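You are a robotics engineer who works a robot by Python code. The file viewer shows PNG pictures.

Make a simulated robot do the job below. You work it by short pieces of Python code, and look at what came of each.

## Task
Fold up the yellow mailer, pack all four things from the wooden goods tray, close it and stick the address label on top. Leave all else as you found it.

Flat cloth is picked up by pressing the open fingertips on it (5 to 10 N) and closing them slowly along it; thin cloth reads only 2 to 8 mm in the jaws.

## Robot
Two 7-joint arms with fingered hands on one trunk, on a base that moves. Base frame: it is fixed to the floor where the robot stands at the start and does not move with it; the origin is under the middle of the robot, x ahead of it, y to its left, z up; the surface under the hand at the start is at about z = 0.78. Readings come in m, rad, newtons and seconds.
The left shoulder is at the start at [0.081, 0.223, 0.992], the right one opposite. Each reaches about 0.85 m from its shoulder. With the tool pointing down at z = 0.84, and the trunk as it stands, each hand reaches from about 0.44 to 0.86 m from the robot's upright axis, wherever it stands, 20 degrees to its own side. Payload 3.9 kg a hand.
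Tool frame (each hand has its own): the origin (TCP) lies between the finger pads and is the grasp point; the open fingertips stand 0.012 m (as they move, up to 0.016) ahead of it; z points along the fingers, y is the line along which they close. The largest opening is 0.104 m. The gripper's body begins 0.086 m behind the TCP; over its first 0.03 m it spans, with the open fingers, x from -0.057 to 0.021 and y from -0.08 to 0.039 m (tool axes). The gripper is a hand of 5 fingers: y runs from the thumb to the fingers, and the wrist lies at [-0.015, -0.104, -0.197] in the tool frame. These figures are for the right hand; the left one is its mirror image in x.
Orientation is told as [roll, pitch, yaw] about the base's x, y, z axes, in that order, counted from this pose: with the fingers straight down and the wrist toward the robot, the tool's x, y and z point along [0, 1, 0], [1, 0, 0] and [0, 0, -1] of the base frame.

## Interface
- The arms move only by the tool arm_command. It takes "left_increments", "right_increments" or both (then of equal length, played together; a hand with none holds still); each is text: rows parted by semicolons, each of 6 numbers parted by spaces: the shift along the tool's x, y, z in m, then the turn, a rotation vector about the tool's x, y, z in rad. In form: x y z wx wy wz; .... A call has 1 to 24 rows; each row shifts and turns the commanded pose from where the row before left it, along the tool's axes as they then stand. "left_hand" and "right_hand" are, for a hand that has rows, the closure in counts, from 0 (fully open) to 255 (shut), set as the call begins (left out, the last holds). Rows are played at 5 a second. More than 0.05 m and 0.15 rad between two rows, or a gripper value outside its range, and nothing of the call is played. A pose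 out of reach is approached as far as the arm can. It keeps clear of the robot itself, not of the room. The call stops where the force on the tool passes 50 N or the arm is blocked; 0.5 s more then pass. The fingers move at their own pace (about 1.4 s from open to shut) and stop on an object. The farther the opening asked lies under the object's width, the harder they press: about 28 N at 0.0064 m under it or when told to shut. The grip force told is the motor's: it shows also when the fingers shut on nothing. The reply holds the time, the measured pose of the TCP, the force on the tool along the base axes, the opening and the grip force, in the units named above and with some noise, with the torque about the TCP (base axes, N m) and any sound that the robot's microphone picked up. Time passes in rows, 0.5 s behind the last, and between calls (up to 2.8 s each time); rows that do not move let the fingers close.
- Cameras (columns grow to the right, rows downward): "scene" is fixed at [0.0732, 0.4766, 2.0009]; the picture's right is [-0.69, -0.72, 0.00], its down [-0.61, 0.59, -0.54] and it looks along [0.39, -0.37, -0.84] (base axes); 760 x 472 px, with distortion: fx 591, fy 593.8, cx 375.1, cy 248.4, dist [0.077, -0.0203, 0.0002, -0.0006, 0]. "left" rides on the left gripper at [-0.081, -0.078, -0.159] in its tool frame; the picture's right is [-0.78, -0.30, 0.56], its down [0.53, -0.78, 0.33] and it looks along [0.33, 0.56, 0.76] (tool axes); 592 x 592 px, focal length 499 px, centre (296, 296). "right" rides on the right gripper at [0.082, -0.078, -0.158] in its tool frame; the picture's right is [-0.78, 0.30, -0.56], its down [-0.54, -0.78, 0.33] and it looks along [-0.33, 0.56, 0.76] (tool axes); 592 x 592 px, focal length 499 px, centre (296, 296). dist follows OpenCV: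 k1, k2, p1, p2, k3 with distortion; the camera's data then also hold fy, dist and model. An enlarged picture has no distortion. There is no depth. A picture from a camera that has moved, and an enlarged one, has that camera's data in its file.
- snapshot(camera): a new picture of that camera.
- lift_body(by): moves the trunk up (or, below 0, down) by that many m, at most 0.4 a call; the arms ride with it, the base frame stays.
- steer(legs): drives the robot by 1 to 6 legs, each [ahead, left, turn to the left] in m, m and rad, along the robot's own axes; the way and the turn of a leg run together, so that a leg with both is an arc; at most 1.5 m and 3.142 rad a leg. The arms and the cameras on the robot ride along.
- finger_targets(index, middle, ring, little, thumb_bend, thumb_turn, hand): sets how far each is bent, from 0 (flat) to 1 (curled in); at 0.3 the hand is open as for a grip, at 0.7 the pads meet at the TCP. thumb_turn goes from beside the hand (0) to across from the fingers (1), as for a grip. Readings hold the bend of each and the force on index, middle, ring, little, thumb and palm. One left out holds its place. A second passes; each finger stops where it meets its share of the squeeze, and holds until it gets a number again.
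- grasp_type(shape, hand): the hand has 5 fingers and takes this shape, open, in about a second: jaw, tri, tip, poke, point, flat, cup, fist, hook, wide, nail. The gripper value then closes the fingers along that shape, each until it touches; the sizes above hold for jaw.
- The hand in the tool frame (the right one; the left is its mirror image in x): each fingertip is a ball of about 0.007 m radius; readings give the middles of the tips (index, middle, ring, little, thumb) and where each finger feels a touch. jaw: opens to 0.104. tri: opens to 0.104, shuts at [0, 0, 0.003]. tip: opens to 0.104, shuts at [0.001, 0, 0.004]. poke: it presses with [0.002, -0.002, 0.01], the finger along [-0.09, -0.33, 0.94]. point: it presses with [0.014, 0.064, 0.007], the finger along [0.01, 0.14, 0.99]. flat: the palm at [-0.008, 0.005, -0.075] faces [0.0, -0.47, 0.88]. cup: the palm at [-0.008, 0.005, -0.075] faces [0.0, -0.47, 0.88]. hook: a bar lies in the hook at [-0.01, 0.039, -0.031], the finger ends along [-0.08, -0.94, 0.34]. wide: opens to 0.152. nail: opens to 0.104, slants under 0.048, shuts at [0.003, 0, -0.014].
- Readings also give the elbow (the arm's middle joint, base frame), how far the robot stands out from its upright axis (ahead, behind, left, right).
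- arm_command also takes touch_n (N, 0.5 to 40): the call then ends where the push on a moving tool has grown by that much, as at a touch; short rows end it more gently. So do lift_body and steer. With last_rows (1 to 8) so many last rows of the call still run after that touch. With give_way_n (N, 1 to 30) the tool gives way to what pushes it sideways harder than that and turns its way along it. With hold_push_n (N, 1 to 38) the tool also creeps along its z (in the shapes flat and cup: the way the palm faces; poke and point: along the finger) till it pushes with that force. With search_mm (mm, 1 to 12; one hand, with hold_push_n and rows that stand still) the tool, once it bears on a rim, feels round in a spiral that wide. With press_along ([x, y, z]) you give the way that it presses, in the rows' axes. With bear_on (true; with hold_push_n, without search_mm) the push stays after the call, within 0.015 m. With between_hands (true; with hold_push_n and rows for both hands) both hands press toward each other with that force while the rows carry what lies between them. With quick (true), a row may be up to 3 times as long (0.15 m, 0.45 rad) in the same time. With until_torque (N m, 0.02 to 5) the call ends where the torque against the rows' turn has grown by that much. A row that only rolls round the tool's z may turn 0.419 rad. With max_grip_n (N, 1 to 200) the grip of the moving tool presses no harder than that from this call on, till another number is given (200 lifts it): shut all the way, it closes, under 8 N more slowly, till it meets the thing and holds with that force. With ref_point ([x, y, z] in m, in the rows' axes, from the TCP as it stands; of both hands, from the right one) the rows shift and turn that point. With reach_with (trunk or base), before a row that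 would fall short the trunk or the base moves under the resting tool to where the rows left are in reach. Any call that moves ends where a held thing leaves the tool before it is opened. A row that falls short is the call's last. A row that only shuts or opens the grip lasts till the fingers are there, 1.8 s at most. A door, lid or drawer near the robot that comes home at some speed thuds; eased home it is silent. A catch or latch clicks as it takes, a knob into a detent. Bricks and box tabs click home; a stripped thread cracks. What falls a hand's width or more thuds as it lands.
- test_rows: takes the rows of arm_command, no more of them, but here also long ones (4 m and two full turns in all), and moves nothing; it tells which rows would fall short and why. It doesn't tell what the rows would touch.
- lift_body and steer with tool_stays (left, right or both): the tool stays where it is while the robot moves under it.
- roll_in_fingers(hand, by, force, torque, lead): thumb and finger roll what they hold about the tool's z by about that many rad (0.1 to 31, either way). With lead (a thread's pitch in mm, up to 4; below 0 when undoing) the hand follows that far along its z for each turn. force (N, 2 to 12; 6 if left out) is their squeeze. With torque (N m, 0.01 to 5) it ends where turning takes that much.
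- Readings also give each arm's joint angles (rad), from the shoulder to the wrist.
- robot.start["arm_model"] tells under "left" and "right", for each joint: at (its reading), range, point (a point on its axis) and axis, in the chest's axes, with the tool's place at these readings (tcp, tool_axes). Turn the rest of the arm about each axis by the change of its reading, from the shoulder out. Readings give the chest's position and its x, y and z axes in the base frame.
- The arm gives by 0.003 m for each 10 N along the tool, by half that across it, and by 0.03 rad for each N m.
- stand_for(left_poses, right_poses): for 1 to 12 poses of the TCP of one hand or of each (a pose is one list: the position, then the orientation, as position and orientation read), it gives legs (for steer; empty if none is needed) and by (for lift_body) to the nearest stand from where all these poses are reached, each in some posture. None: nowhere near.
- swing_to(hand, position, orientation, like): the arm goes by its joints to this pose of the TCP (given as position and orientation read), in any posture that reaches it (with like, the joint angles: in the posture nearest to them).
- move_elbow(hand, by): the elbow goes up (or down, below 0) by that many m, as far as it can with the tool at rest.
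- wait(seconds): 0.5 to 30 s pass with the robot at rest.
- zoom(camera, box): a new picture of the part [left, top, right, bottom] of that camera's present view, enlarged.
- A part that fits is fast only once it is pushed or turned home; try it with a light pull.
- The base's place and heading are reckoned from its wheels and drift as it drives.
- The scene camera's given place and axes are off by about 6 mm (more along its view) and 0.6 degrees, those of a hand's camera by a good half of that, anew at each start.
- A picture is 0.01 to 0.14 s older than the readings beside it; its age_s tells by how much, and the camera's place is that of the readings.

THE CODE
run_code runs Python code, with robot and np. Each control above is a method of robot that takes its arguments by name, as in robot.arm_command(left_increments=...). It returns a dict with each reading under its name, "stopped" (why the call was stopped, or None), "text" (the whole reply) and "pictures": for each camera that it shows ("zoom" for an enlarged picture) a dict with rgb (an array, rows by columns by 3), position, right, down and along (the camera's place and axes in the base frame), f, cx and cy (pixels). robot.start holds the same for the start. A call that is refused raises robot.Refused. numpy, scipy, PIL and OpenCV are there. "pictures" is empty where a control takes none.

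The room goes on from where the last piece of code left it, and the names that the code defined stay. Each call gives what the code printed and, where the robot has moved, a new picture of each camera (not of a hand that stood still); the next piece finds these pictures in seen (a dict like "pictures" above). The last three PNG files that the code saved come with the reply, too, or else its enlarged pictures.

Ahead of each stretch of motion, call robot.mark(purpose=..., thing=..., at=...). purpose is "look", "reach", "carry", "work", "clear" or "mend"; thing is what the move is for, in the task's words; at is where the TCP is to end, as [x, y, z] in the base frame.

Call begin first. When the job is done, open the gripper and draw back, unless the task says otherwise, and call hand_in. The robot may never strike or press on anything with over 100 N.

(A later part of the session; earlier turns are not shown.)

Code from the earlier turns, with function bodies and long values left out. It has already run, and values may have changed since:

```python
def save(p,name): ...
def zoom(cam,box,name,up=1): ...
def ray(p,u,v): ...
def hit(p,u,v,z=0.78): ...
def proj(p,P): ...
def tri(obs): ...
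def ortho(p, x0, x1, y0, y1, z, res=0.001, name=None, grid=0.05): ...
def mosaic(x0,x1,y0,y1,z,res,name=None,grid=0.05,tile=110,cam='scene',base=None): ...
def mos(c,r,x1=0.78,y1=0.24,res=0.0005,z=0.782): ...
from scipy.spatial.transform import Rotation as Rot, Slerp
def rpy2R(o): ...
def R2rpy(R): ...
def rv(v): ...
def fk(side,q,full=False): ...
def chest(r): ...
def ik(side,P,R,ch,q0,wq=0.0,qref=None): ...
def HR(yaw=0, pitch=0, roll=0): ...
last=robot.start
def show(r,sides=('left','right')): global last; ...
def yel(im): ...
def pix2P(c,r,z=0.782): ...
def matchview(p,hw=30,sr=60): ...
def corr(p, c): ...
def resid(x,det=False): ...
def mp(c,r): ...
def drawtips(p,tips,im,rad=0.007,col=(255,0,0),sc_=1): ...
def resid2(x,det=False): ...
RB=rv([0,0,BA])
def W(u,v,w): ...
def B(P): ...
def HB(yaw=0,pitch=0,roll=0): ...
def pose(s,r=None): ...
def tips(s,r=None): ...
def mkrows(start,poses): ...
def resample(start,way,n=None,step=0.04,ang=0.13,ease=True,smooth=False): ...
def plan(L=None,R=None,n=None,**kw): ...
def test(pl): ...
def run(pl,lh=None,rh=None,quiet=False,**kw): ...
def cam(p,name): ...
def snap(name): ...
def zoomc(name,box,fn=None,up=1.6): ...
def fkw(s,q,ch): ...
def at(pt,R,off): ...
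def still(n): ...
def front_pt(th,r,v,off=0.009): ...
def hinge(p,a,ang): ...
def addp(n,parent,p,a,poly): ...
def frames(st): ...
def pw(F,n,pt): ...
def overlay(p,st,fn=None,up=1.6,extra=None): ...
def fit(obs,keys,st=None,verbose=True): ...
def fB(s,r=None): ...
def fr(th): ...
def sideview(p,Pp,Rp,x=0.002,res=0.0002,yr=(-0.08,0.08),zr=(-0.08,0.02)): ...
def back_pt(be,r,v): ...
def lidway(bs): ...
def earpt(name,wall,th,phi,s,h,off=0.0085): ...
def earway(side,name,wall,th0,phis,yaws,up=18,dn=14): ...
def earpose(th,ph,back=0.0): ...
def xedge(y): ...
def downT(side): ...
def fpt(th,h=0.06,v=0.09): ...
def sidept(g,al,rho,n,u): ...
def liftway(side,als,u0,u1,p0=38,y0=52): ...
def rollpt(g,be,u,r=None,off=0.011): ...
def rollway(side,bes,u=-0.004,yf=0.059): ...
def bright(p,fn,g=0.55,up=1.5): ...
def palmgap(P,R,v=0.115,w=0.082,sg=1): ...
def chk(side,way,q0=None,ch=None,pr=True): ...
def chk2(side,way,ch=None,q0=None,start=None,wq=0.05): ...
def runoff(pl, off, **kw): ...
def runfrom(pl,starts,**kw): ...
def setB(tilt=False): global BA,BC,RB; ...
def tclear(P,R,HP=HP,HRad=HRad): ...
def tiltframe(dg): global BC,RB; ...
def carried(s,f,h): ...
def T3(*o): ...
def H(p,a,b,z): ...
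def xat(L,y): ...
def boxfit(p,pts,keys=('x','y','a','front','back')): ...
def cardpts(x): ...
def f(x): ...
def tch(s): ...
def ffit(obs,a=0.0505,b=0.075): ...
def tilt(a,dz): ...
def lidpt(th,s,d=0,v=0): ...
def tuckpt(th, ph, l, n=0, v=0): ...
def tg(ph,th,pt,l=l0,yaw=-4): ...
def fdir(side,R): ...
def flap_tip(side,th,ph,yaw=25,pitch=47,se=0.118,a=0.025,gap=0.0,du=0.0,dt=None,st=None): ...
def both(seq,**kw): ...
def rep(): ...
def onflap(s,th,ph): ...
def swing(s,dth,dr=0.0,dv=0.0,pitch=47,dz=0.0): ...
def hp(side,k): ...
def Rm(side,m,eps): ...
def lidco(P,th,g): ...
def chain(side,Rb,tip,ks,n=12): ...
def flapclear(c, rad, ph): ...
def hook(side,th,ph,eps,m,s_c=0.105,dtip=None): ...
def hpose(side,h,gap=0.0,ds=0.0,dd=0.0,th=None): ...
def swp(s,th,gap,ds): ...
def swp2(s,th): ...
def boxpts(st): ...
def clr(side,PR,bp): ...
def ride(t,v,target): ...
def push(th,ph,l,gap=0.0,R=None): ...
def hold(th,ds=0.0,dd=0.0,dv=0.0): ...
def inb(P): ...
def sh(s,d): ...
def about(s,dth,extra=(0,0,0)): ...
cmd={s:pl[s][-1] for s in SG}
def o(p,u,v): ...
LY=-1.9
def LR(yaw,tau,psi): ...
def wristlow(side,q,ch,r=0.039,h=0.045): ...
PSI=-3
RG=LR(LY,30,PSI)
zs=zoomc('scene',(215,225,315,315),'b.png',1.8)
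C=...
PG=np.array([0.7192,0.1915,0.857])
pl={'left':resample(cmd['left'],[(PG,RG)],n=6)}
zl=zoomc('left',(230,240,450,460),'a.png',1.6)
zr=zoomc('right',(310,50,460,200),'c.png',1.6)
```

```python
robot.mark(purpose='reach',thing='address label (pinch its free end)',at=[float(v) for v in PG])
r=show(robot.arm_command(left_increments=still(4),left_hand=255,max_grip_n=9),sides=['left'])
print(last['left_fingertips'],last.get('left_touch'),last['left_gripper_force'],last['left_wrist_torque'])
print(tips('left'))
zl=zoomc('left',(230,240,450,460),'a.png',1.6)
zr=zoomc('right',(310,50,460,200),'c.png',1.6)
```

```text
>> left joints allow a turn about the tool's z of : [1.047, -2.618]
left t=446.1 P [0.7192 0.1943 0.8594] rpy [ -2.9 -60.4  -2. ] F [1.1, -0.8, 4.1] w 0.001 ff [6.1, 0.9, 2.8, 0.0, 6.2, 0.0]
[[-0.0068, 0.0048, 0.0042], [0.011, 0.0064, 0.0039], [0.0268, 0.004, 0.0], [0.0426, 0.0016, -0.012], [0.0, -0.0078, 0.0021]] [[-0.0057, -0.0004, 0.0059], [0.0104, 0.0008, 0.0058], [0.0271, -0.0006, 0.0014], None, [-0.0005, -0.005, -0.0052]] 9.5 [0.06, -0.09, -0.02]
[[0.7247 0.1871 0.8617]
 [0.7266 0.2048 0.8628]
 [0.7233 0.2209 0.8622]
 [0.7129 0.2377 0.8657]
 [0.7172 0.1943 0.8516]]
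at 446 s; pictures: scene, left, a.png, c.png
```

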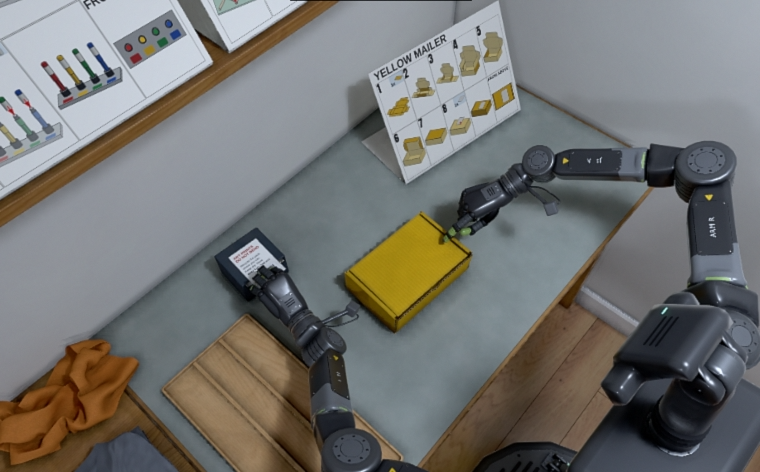

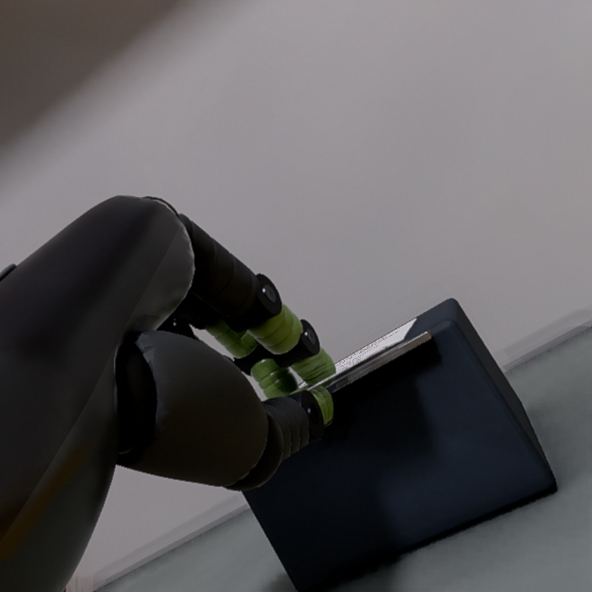

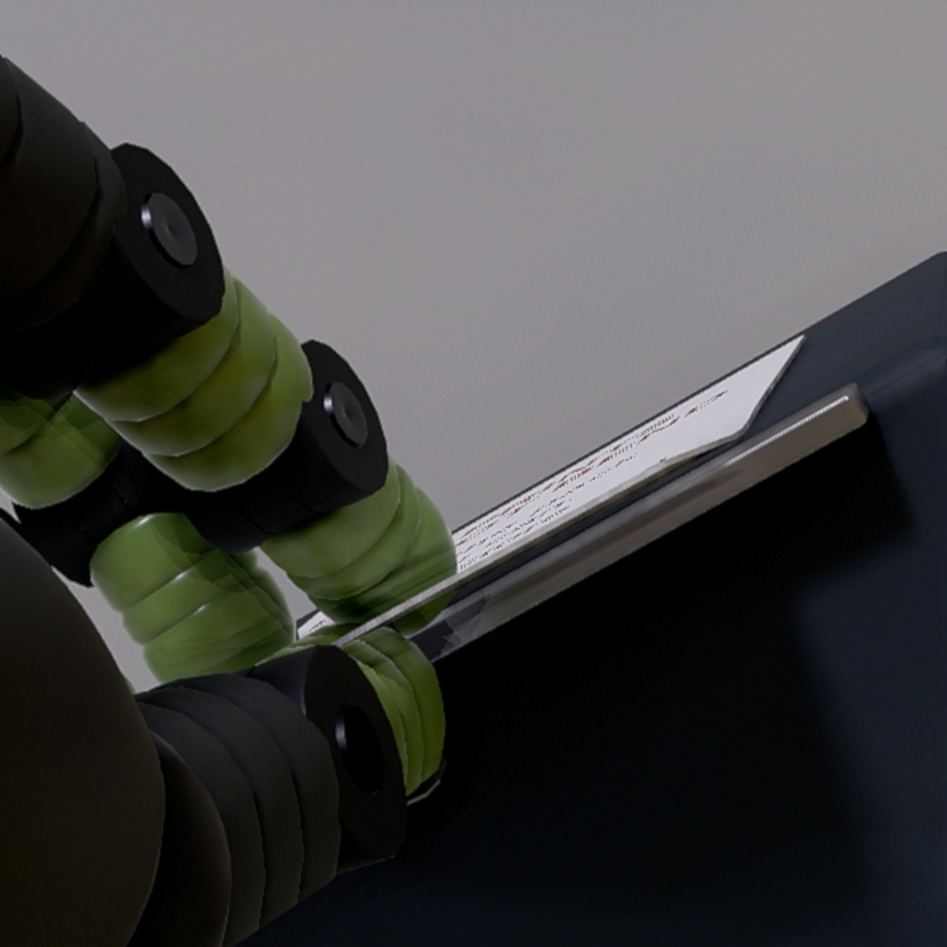

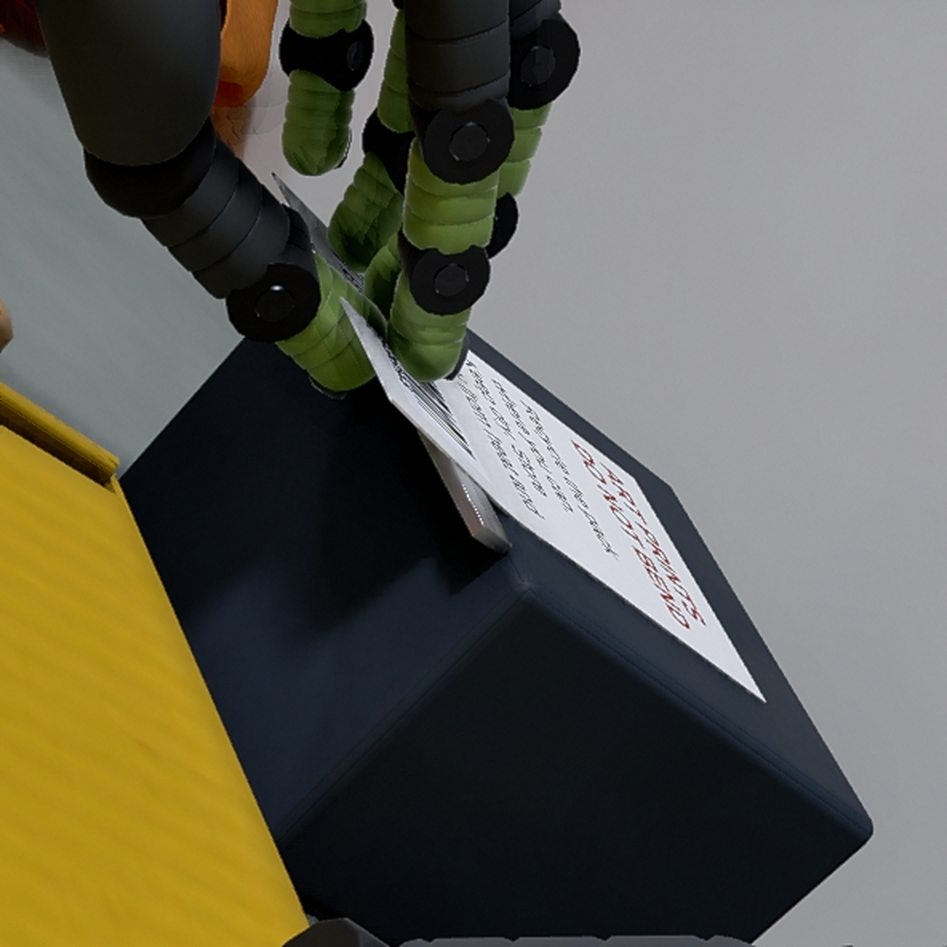

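```python
P1=PG+np.array([0.003,0,0.024])
robot.mark(purpose='work',thing='address label (peel it off the dispenser)',at=[float(v) for v in P1])
pl={'left':resample(cmd['left'],[(P1,RG)],n=8,ease=False)}
r=runfrom(pl,cmd,touch_n=9.0)
cmd['left']=pl['left'][-1] if not r['stopped'] else pose('left')
print(last['left_fingertips'],last.get('left_touch'),last['left_gripper_force'],last['left_wrist_torque'])
zl=zoomc('left',(230,280,490,540),'a.png',1.6)
zr=zoomc('right',(310,40,470,200),'c.png',1.6)
```

```text
>> left joints allow a turn about the tool's z of : [1.047, -2.443]
left t=448.2 P [0.7211 0.194  0.882 ] rpy [ -2.9 -60.2  -1.8] F [0.9, -0.5, -0.4] w 0.0006 ff [4.4, 1.7, 0.0, 0.1, 6.4, 0.0]
   left B [0.191  0.2512 0.103 ] err mm [-1.1  2.5  1. ] deg 0.2 q [ 1.6   0.41 -1.97  1.06 -0.63 -0.78  2.44]
[[-0.0055, 0.0028, 0.004], [0.011, 0.0047, 0.003], [0.0283, 0.0012, -0.001], [0.0426, 0.0016, -0.012], [-0.0006, -0.0074, 0.0026]] [[-0.0063, -0.0026, 0.003], [0.0123, -0.0005, 0.0012], None, None, [0.0002, -0.0015, 0.0017]] 8.8 [0.0, 0.0, 0.01]
at 448 s; pictures: scene, left, a.png, c.png
```

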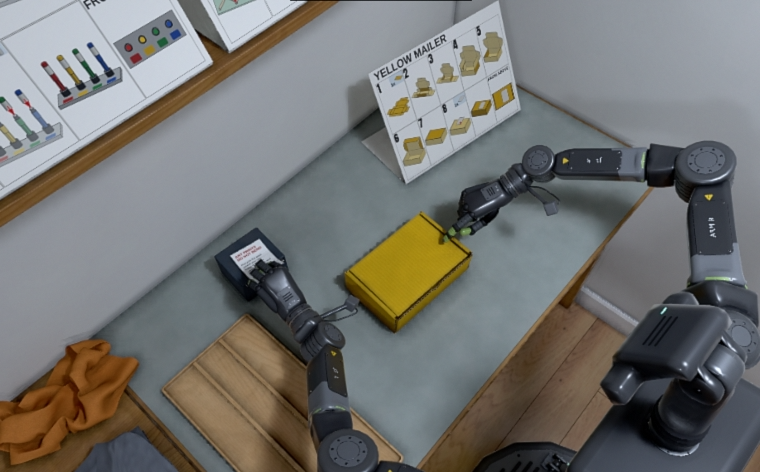

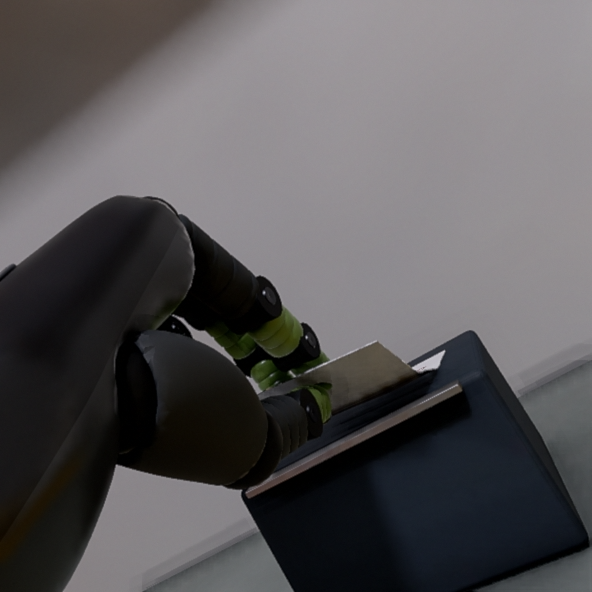

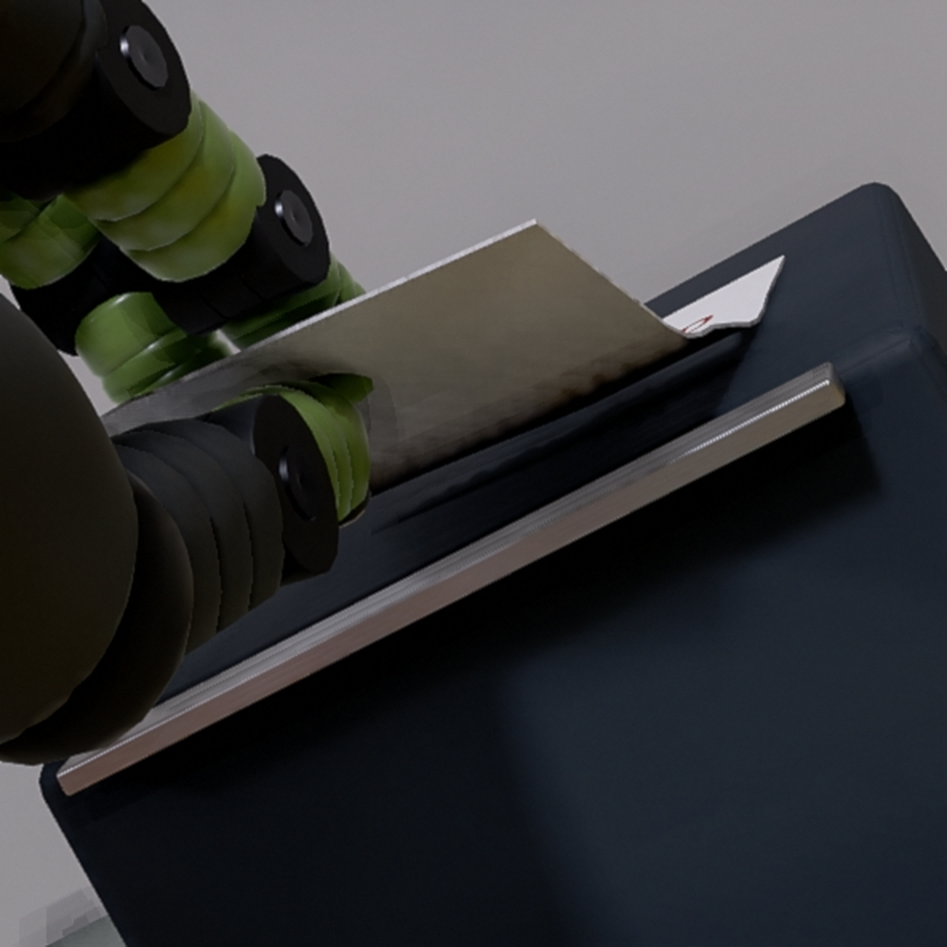

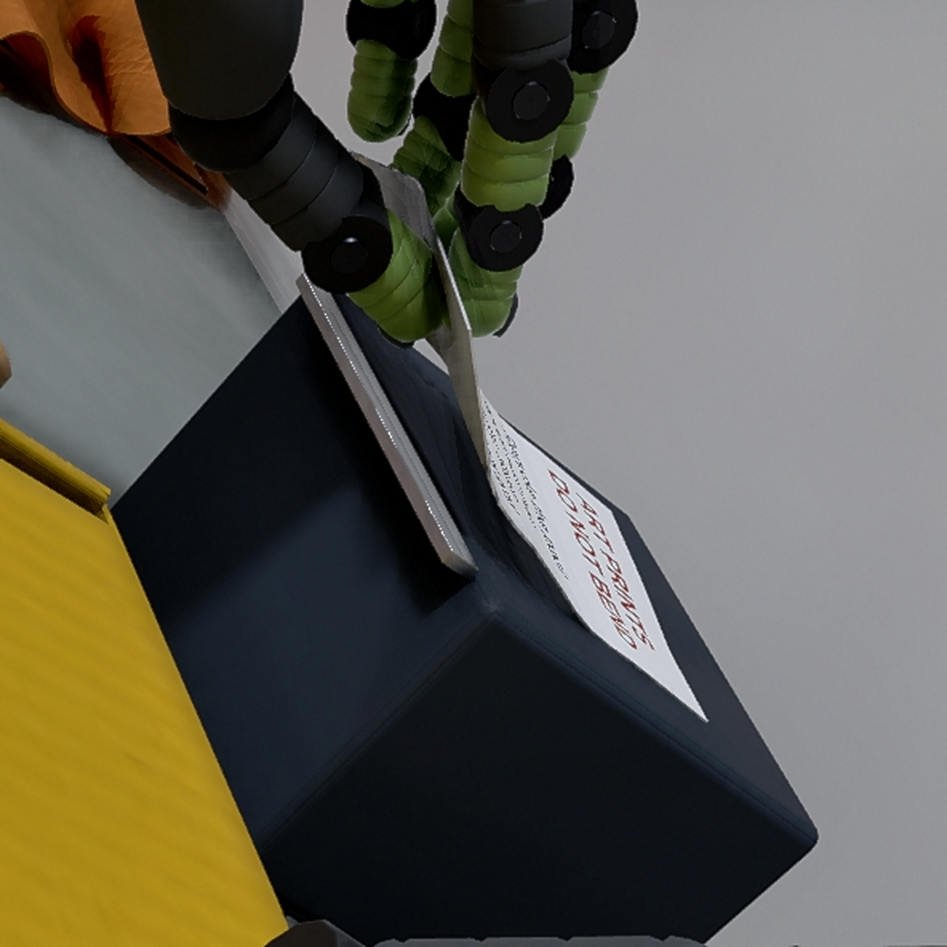

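```python
P2=PG+np.array([0.010,0,0.072])
robot.mark(purpose='work',thing='address label (peel it off the dispenser)',at=[float(v) for v in P2])
pl={'left':resample(cmd['left'],[(P2,LR(LY,24,PSI))],n=10,ease=False)}
r=runfrom(pl,cmd,touch_n=4.0)
cmd['left']=pl['left'][-1] if not r['stopped'] else pose('left')
print(last['left_fingertips'],last.get('left_touch'),last['left_gripper_force'],last['left_wrist_torque'])
zl=zoomc('left',(230,280,530,580),'a.png',1.8)
zr=zoomc('right',(320,10,510,200),'c.png',1.8)
zs=zoomc('scene',(205,215,305,305),'b.png',1.8)
```

```text
>> left joints allow a turn about the tool's z of : [1.222, -2.793]
left t=450.8 P [0.7276 0.1939 0.93  ] rpy [ -2.8 -66.1  -2. ] F [-0.2, 0.0, 0.1] w 0.0007 ff [4.0, 2.0, 0.1, 0.0, 6.1, 0.0]
   left B [0.1975 0.2513 0.151 ] err mm [-1.6  2.4  1. ] deg 0.2 q [ 1.64  0.41 -1.95  1.06 -0.7  -0.81  2.48]
[[-0.0055, 0.0028, 0.004], [0.0103, 0.0049, 0.002], [0.0283, 0.0012, -0.001], [0.0426, 0.0016, -0.012], [-0.0006, -0.0074, 0.0026]] [[-0.0057, -0.0029, 0.0038], [0.012, -0.0011, 0.0017], None, None, [0.0004, -0.0018, 0.0017]] 9.1 [-0.03, 0.01, -0.01]
at 451 s; pictures: scene, left, a.png, c.png, b.png
```

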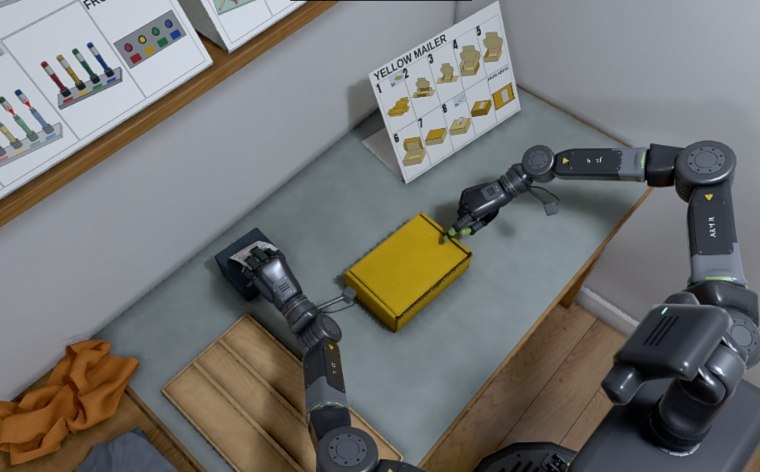

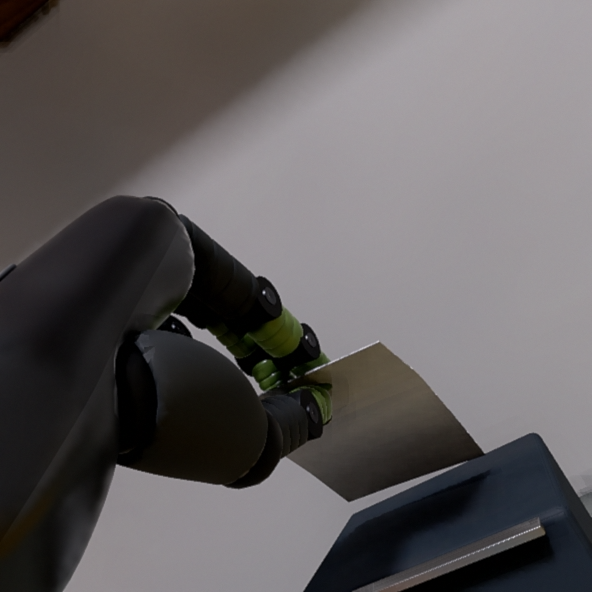

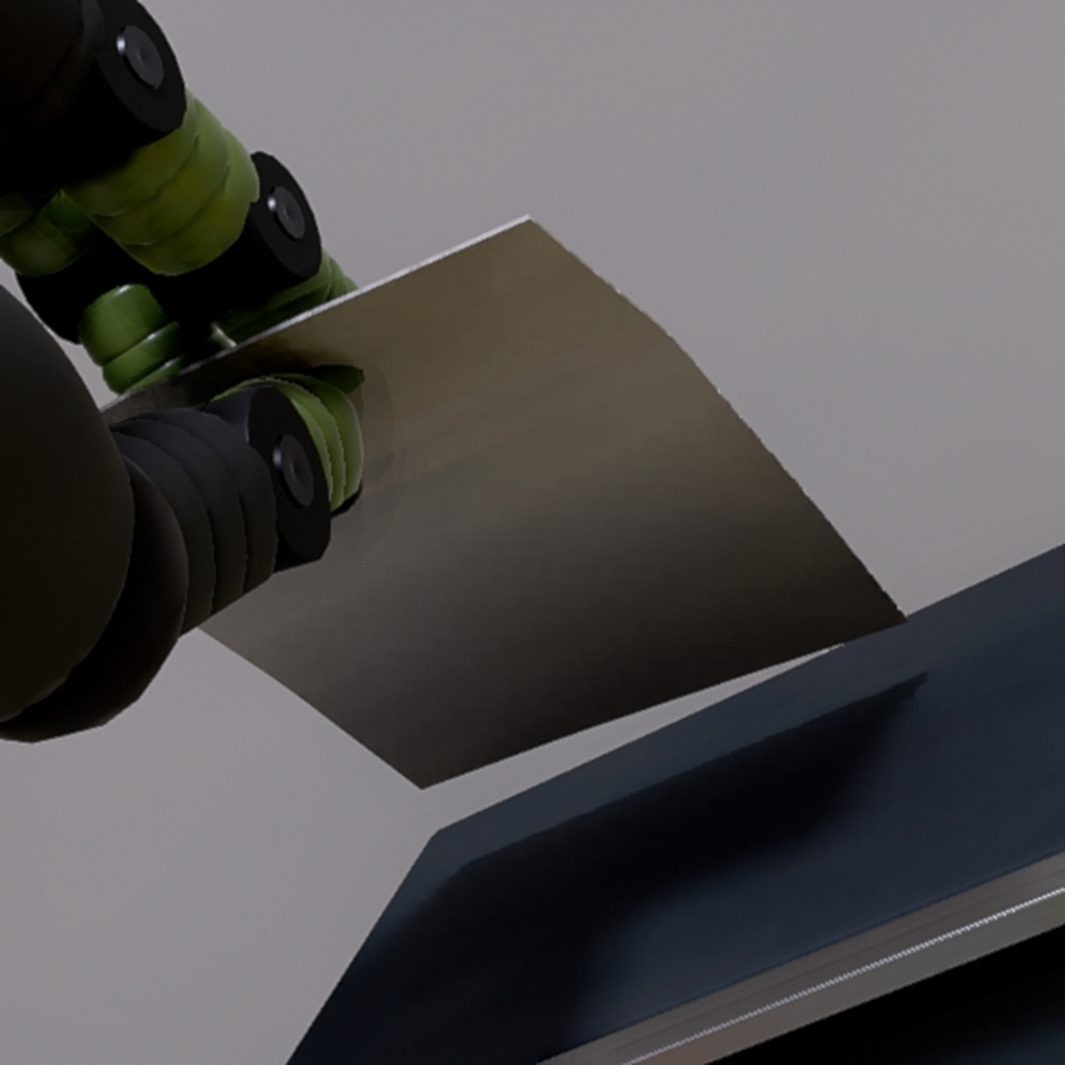

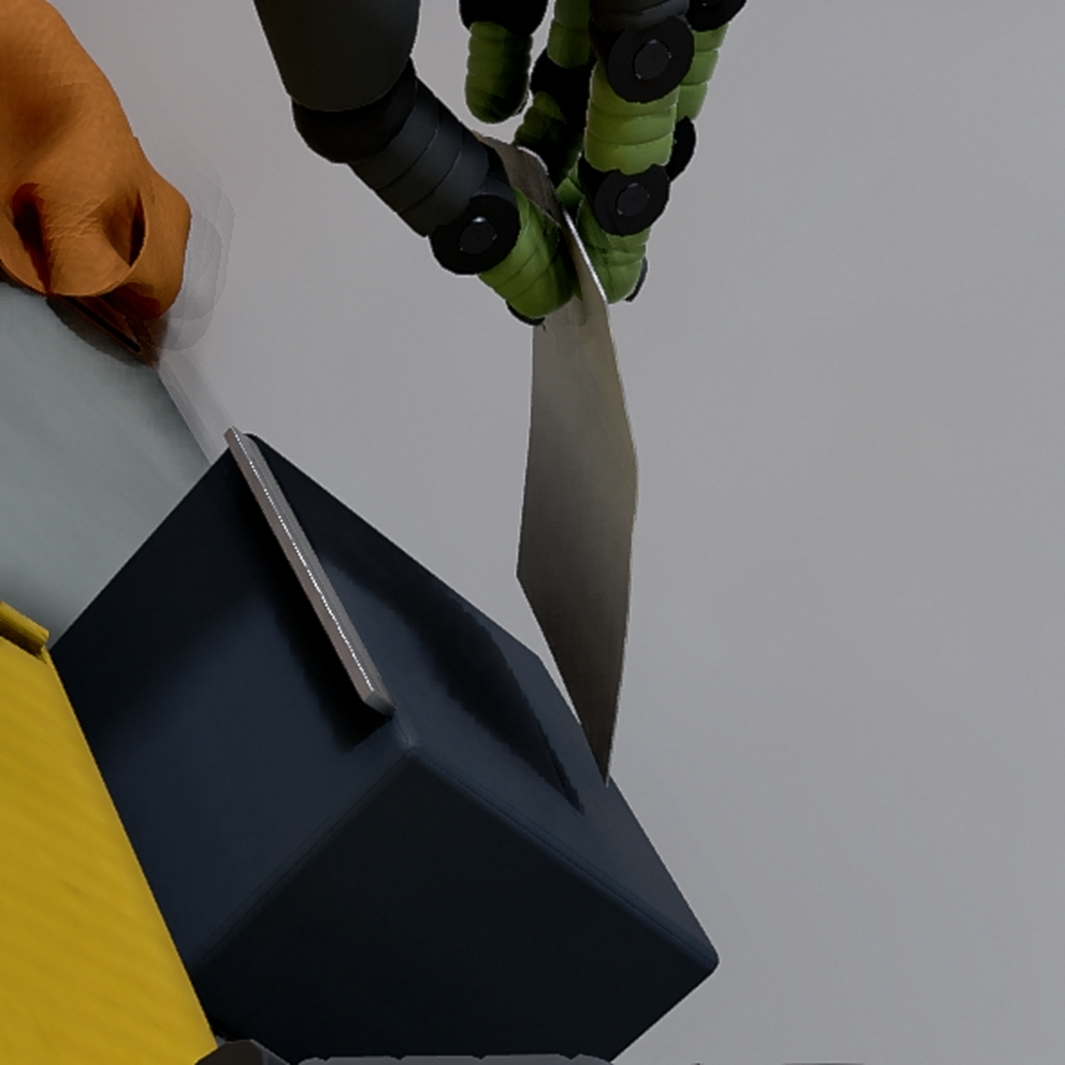

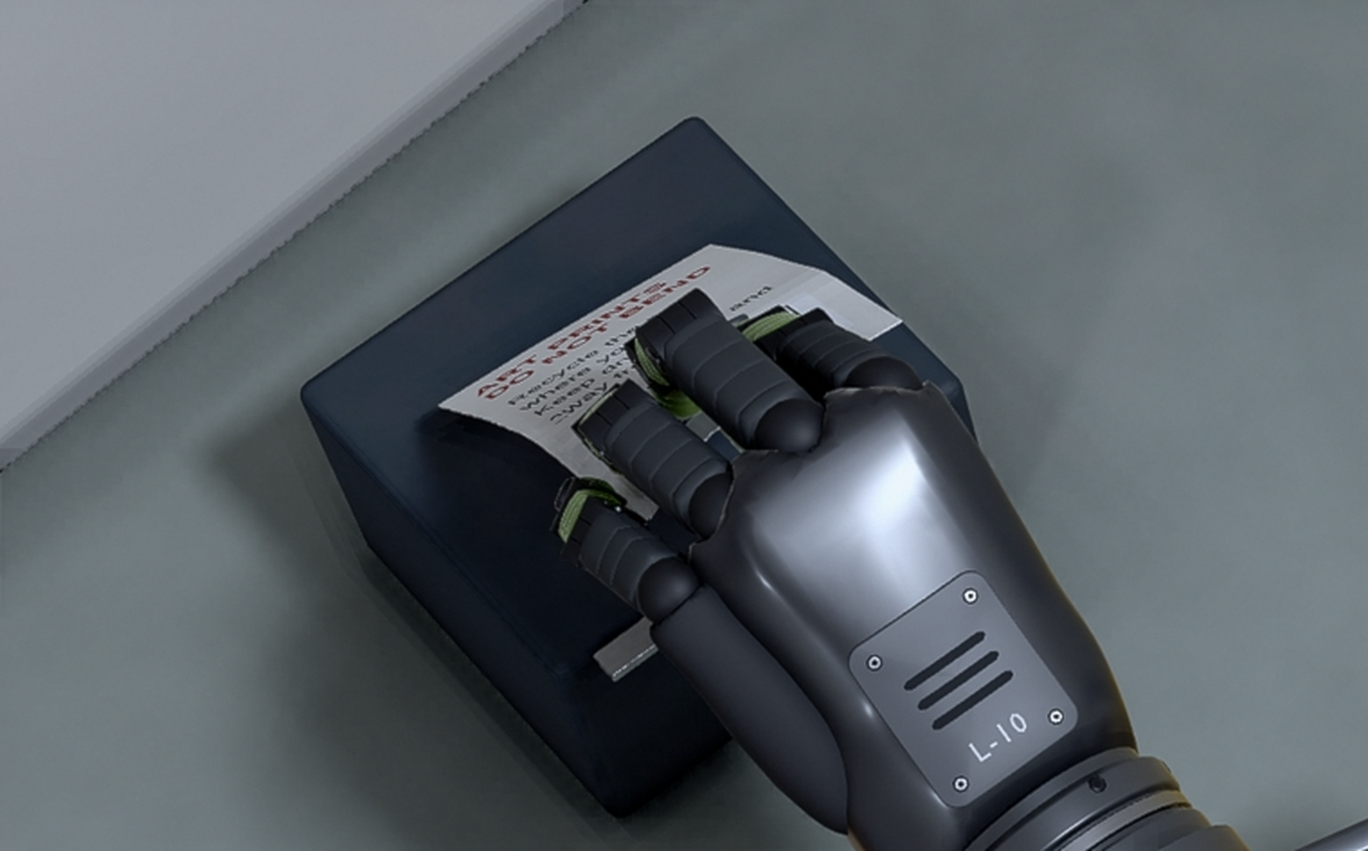

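```python
C={'FL':[o(zl,422,788),o(zs,438,405),o(zr,517,576)],
   'FR':[o(zl,905,620),o(zs,712,243),o(zr,607,786)],
   'NR':[o(zl,530,216),o(zs,902,322),o(zr,607,300)],
   'KR':[o(zl,672,338),o(zs,823,270),o(zr,636,462)]}
p,R=pose('left'); LT={}
for k,ob in C.items():
    P,e=tri(ob); P2_,e2=tri(ob[:2]); LT[k]=R.T@(P2_-p)
    print(k,P.round(4),np.round(np.array(e)*1000,1),'l+s',P2_.round(4),np.round(np.array(e2)*1000,1),'tool',LT[k].round(4),'rel',(P2_-p).round(4))
print(np.linalg.norm(LT['FL']-LT['FR']),np.linalg.norm(LT['NR']-LT['KR']),np.linalg.norm(LT['FR']-LT['KR']))
zb=zoomc('scene',(335,200,485,345),'b.png',1.8)
```

```text
FL [0.8108 0.2298 0.8685] [1.5 2.2 2.5] l+s [0.8107 0.2296 0.8703] [1.2 1.2] tool [ 0.0434 -0.0214  0.0969] rel [ 0.0831  0.0357 -0.0597]
FR [0.8047 0.1542 0.8627] [1.7 2.5 2.4] l+s [0.8048 0.1541 0.8643] [1.7 1.7] tool [-0.0322 -0.0283  0.1001] rel [ 0.0772 -0.0398 -0.0657]
NR [0.7142 0.1553 0.9305] [1.4 1.4 1.7] l+s [0.7141 0.1554 0.9319] [0.9 0.9] tool [-0.0395 -0.0032 -0.01  ] rel [-0.0135 -0.0385  0.0019]
KR [0.7474 0.1546 0.9134] [0.7 2.4 2.3] l+s [0.7486 0.1542 0.9141] [1.3 1.3] tool [-0.0375 -0.0054  0.0288] rel [ 0.021  -0.0397 -0.0159]
0.07602449366082396 0.03885556477381099 0.0750927520578963
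at 451 s; pictures: b.png
```

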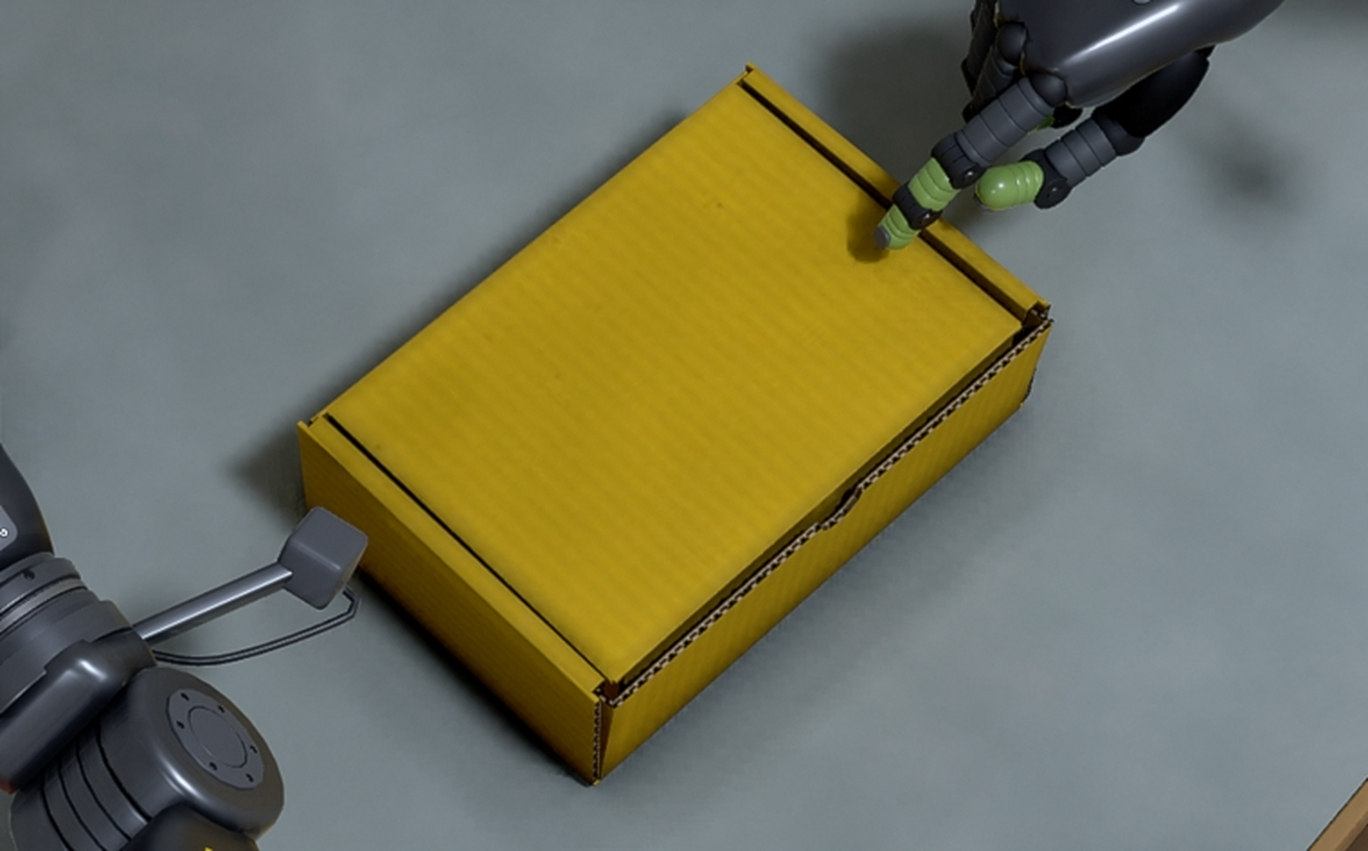

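```python
for nm,q,z in [('BL',(330,415),0.855),('BR',(737,83),0.855),('FR',(1022,327),0.850),('FL',(610,680),0.850)]:
    print(nm,B(H(zb,*q,z)).round(4))
ps=snap('scene')
print('table edge',[hit(ps,u/1.6,v/1.6,0.779).round(3) for u,v in [(730,670),(950,410),(1035,305)]])
P,e=tri([o(zl,292,470),o(zr,478,235)]); print('thumb IP disc tool',R.T@(P-p),e, 'rel',P-p)
P,e=tri([o(zl,40,640),o(zr,352,105)]); print('thumb MCP tool',R.T@(P-p),e,'rel',P-p)
e_=R@(LT['FL']-LT['FR']); e_/=np.linalg.norm(e_); vv=RB[:,1]
ax=np.cross(e_,vv); RP=rv(ax/np.linalg.norm(ax)*np.arcsin(np.linalg.norm(ax)))@R
FC=(LT['FL']+LT['FR'])/2
print('far centre rel (B axes)',RB.T@RP@FC,'NR',RB.T@RP@LT['NR'],'KR',RB.T@RP@LT['KR'],'FR',RB.T@RP@LT['FR'])
for t in ((0,-0.0074,0.0026),(-0.015,-0.104,-0.197)): print(RB.T@RP@np.array(t))
```

```text
BL [0.0757 0.1096 0.076 ]
BR [ 0.0771 -0.1118  0.076 ]
FR [-0.0777 -0.1107  0.071 ]
FL [-0.0753  0.1092  0.071 ]
table edge [array([0.229, 0.112, 0.779]), array([ 0.255, -0.411,  0.779]), array([ 0.275, -0.667,  0.779])]
thumb IP disc tool [-0.01   -0.0178 -0.0162] [0.0014885872441408967, 0.0014885872441404522] rel [-0.0228 -0.0084 -0.0096]
thumb MCP tool [ 0.0018 -0.0307 -0.0444] [0.0006103081137353194, 0.0006103081137353037] rel [-0.0527  0.0058 -0.0102]
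far centre rel (B axes) [ 0.0802 -0.0008 -0.0627] NR [-0.0105 -0.0392  0.005 ] KR [ 0.0241 -0.039  -0.0127] FR [ 0.0802 -0.0388 -0.0627]
[-0.0006 -0.0008 -0.0078]
[-0.2222 -0.0162 -0.0144]
at 451 s; pictures: none, as the robot has not moved
```

```python
VL=-0.016
RPc=RP@R.T@cmd['left'][1]
offL=cmd['left'][0]-pose('left')[0]
HOV=W(-0.024,VL,0.150)+offL
wayL=[(np.array([0.690,0.165,0.955]),Slerp([0,1],Rot.from_matrix([cmd['left'][1],RPc]))(0.3).as_matrix()),(W(0.01,0.05,0.178),RPc),(HOV,RPc)]
tipR=np.array(last['right_fingertips'][0]); RR=cmd['right'][1]
offR=cmd['right'][0]-pose('right')[0]
tR=(W(0.043,-0.082,0.106)-RR@tipR+offR,RR)
pl={'left':resample(cmd['left'],wayL,step=0.025,smooth=True)}
pl['right']=resample(cmd['right'],[tR],n=len(pl['left']))
print(len(pl['left']),offL,offR)
t=robot.test_rows(left_increments=mkrows(cmd['left'],pl['left']),right_increments=mkrows(cmd['right'],pl['right'])); print(t['text'])
```

```text
17 [ 0.0016 -0.0024 -0.001 ] [ 0.0006  0.0008 -0.0001]
every row is in reach
left fingertips at the last pose, as now bent (base frame): [[0.507, -0.076, 0.93], [0.506, -0.06, 0.931], [0.502, -0.043, 0.926], [0.493, -0.027, 0.93], [0.501, -0.071, 0.921]]
right fingertips at the last pose, as now bent (base frame): [[0.567, -0.136, 0.884], [0.554, -0.224, 0.915], [0.566, -0.234, 0.918], [0.577, -0.24, 0.922], [0.547, -0.17, 0.898]]
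at 451 s; pictures: scene
```

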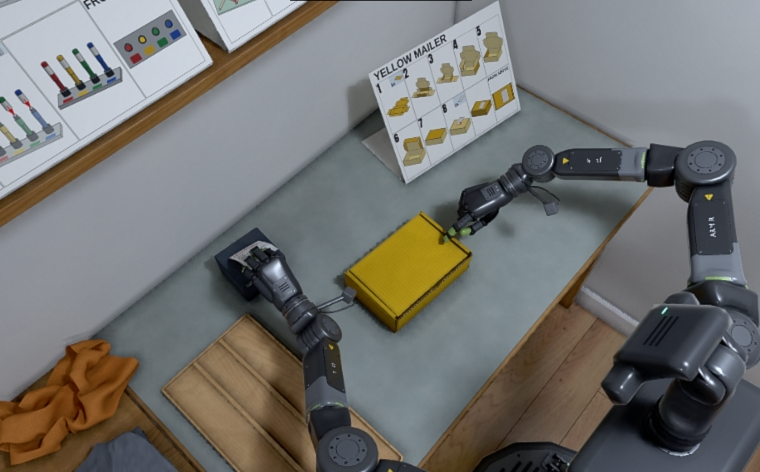

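```python
robot.mark(purpose='carry',thing='address label to the top of the mailer',at=[float(v) for v in HOV])
r=runfrom(pl,cmd)
for s in pl: cmd[s]=pl[s][-1]
rep()
pL=snap('left'); bright(pL,'l.png',0.75,1.8)
pR=snap('right'); bright(pR,'r.png',0.75,1.8)
zb=zoomc('scene',(335,200,485,345),'b.png',1.8)
```

```text
>> left joints allow a turn about the tool's z of : [2.269, -1.396]
  >> right joints allow a turn about the tool's z of : [0.698, -0.873]
left t=454.5 P [ 0.5029 -0.0711  0.9285] rpy [-14.2 -65.7  11.9] F [0.3, 1.3, -0.2] w 0.0 ff [4.6, 2.1, 0.1, 0.0, 6.2, 0.0]
right t=454.5 P [ 0.5567 -0.1955  0.8627] rpy [ -0.1 -19.9  66.2] F [-0.7, 0.4, -0.2] w 0.0961 ff [0.1, 0.1, 0.0, 0.0, 0.1, 0.0]
   left B [-0.0216 -0.0184  0.1495] err mm [ 0.7 -0.1  0.5] deg 0.4 q [ 1.57 -0.   -1.9   1.64 -0.38 -1.73  1.96]
   right B [ 0.0348 -0.1417  0.0837] err mm [ 1.6 -0.3 -0.4] deg 0.2 q [ 1.92  0.82 -2.1   1.18 -0.24  0.81  1.71]
left tipB [-0.0176 -0.024   0.1497] F [ 0.3  1.3 -0.2] ff [4.6, 2.1, 0.1, 0.0, 6.2, 0.0] [[-0.0055, -0.0032, 0.004], [0.0112, -0.0016, 0.0022], None, None, [-0.0009, -0.0022, 0.003]] [-0.0056, 0.0013, 0.0038]
right tipB [ 0.0441 -0.0823  0.1039] F [-0.7  0.4 -0.2] ff [0.1, 0.1, 0.0, 0.0, 0.1, 0.0] None [0.0143, 0.0618, 0.0008]
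at 455 s; pictures: scene, right, left, l.png, r.png, b.png
```

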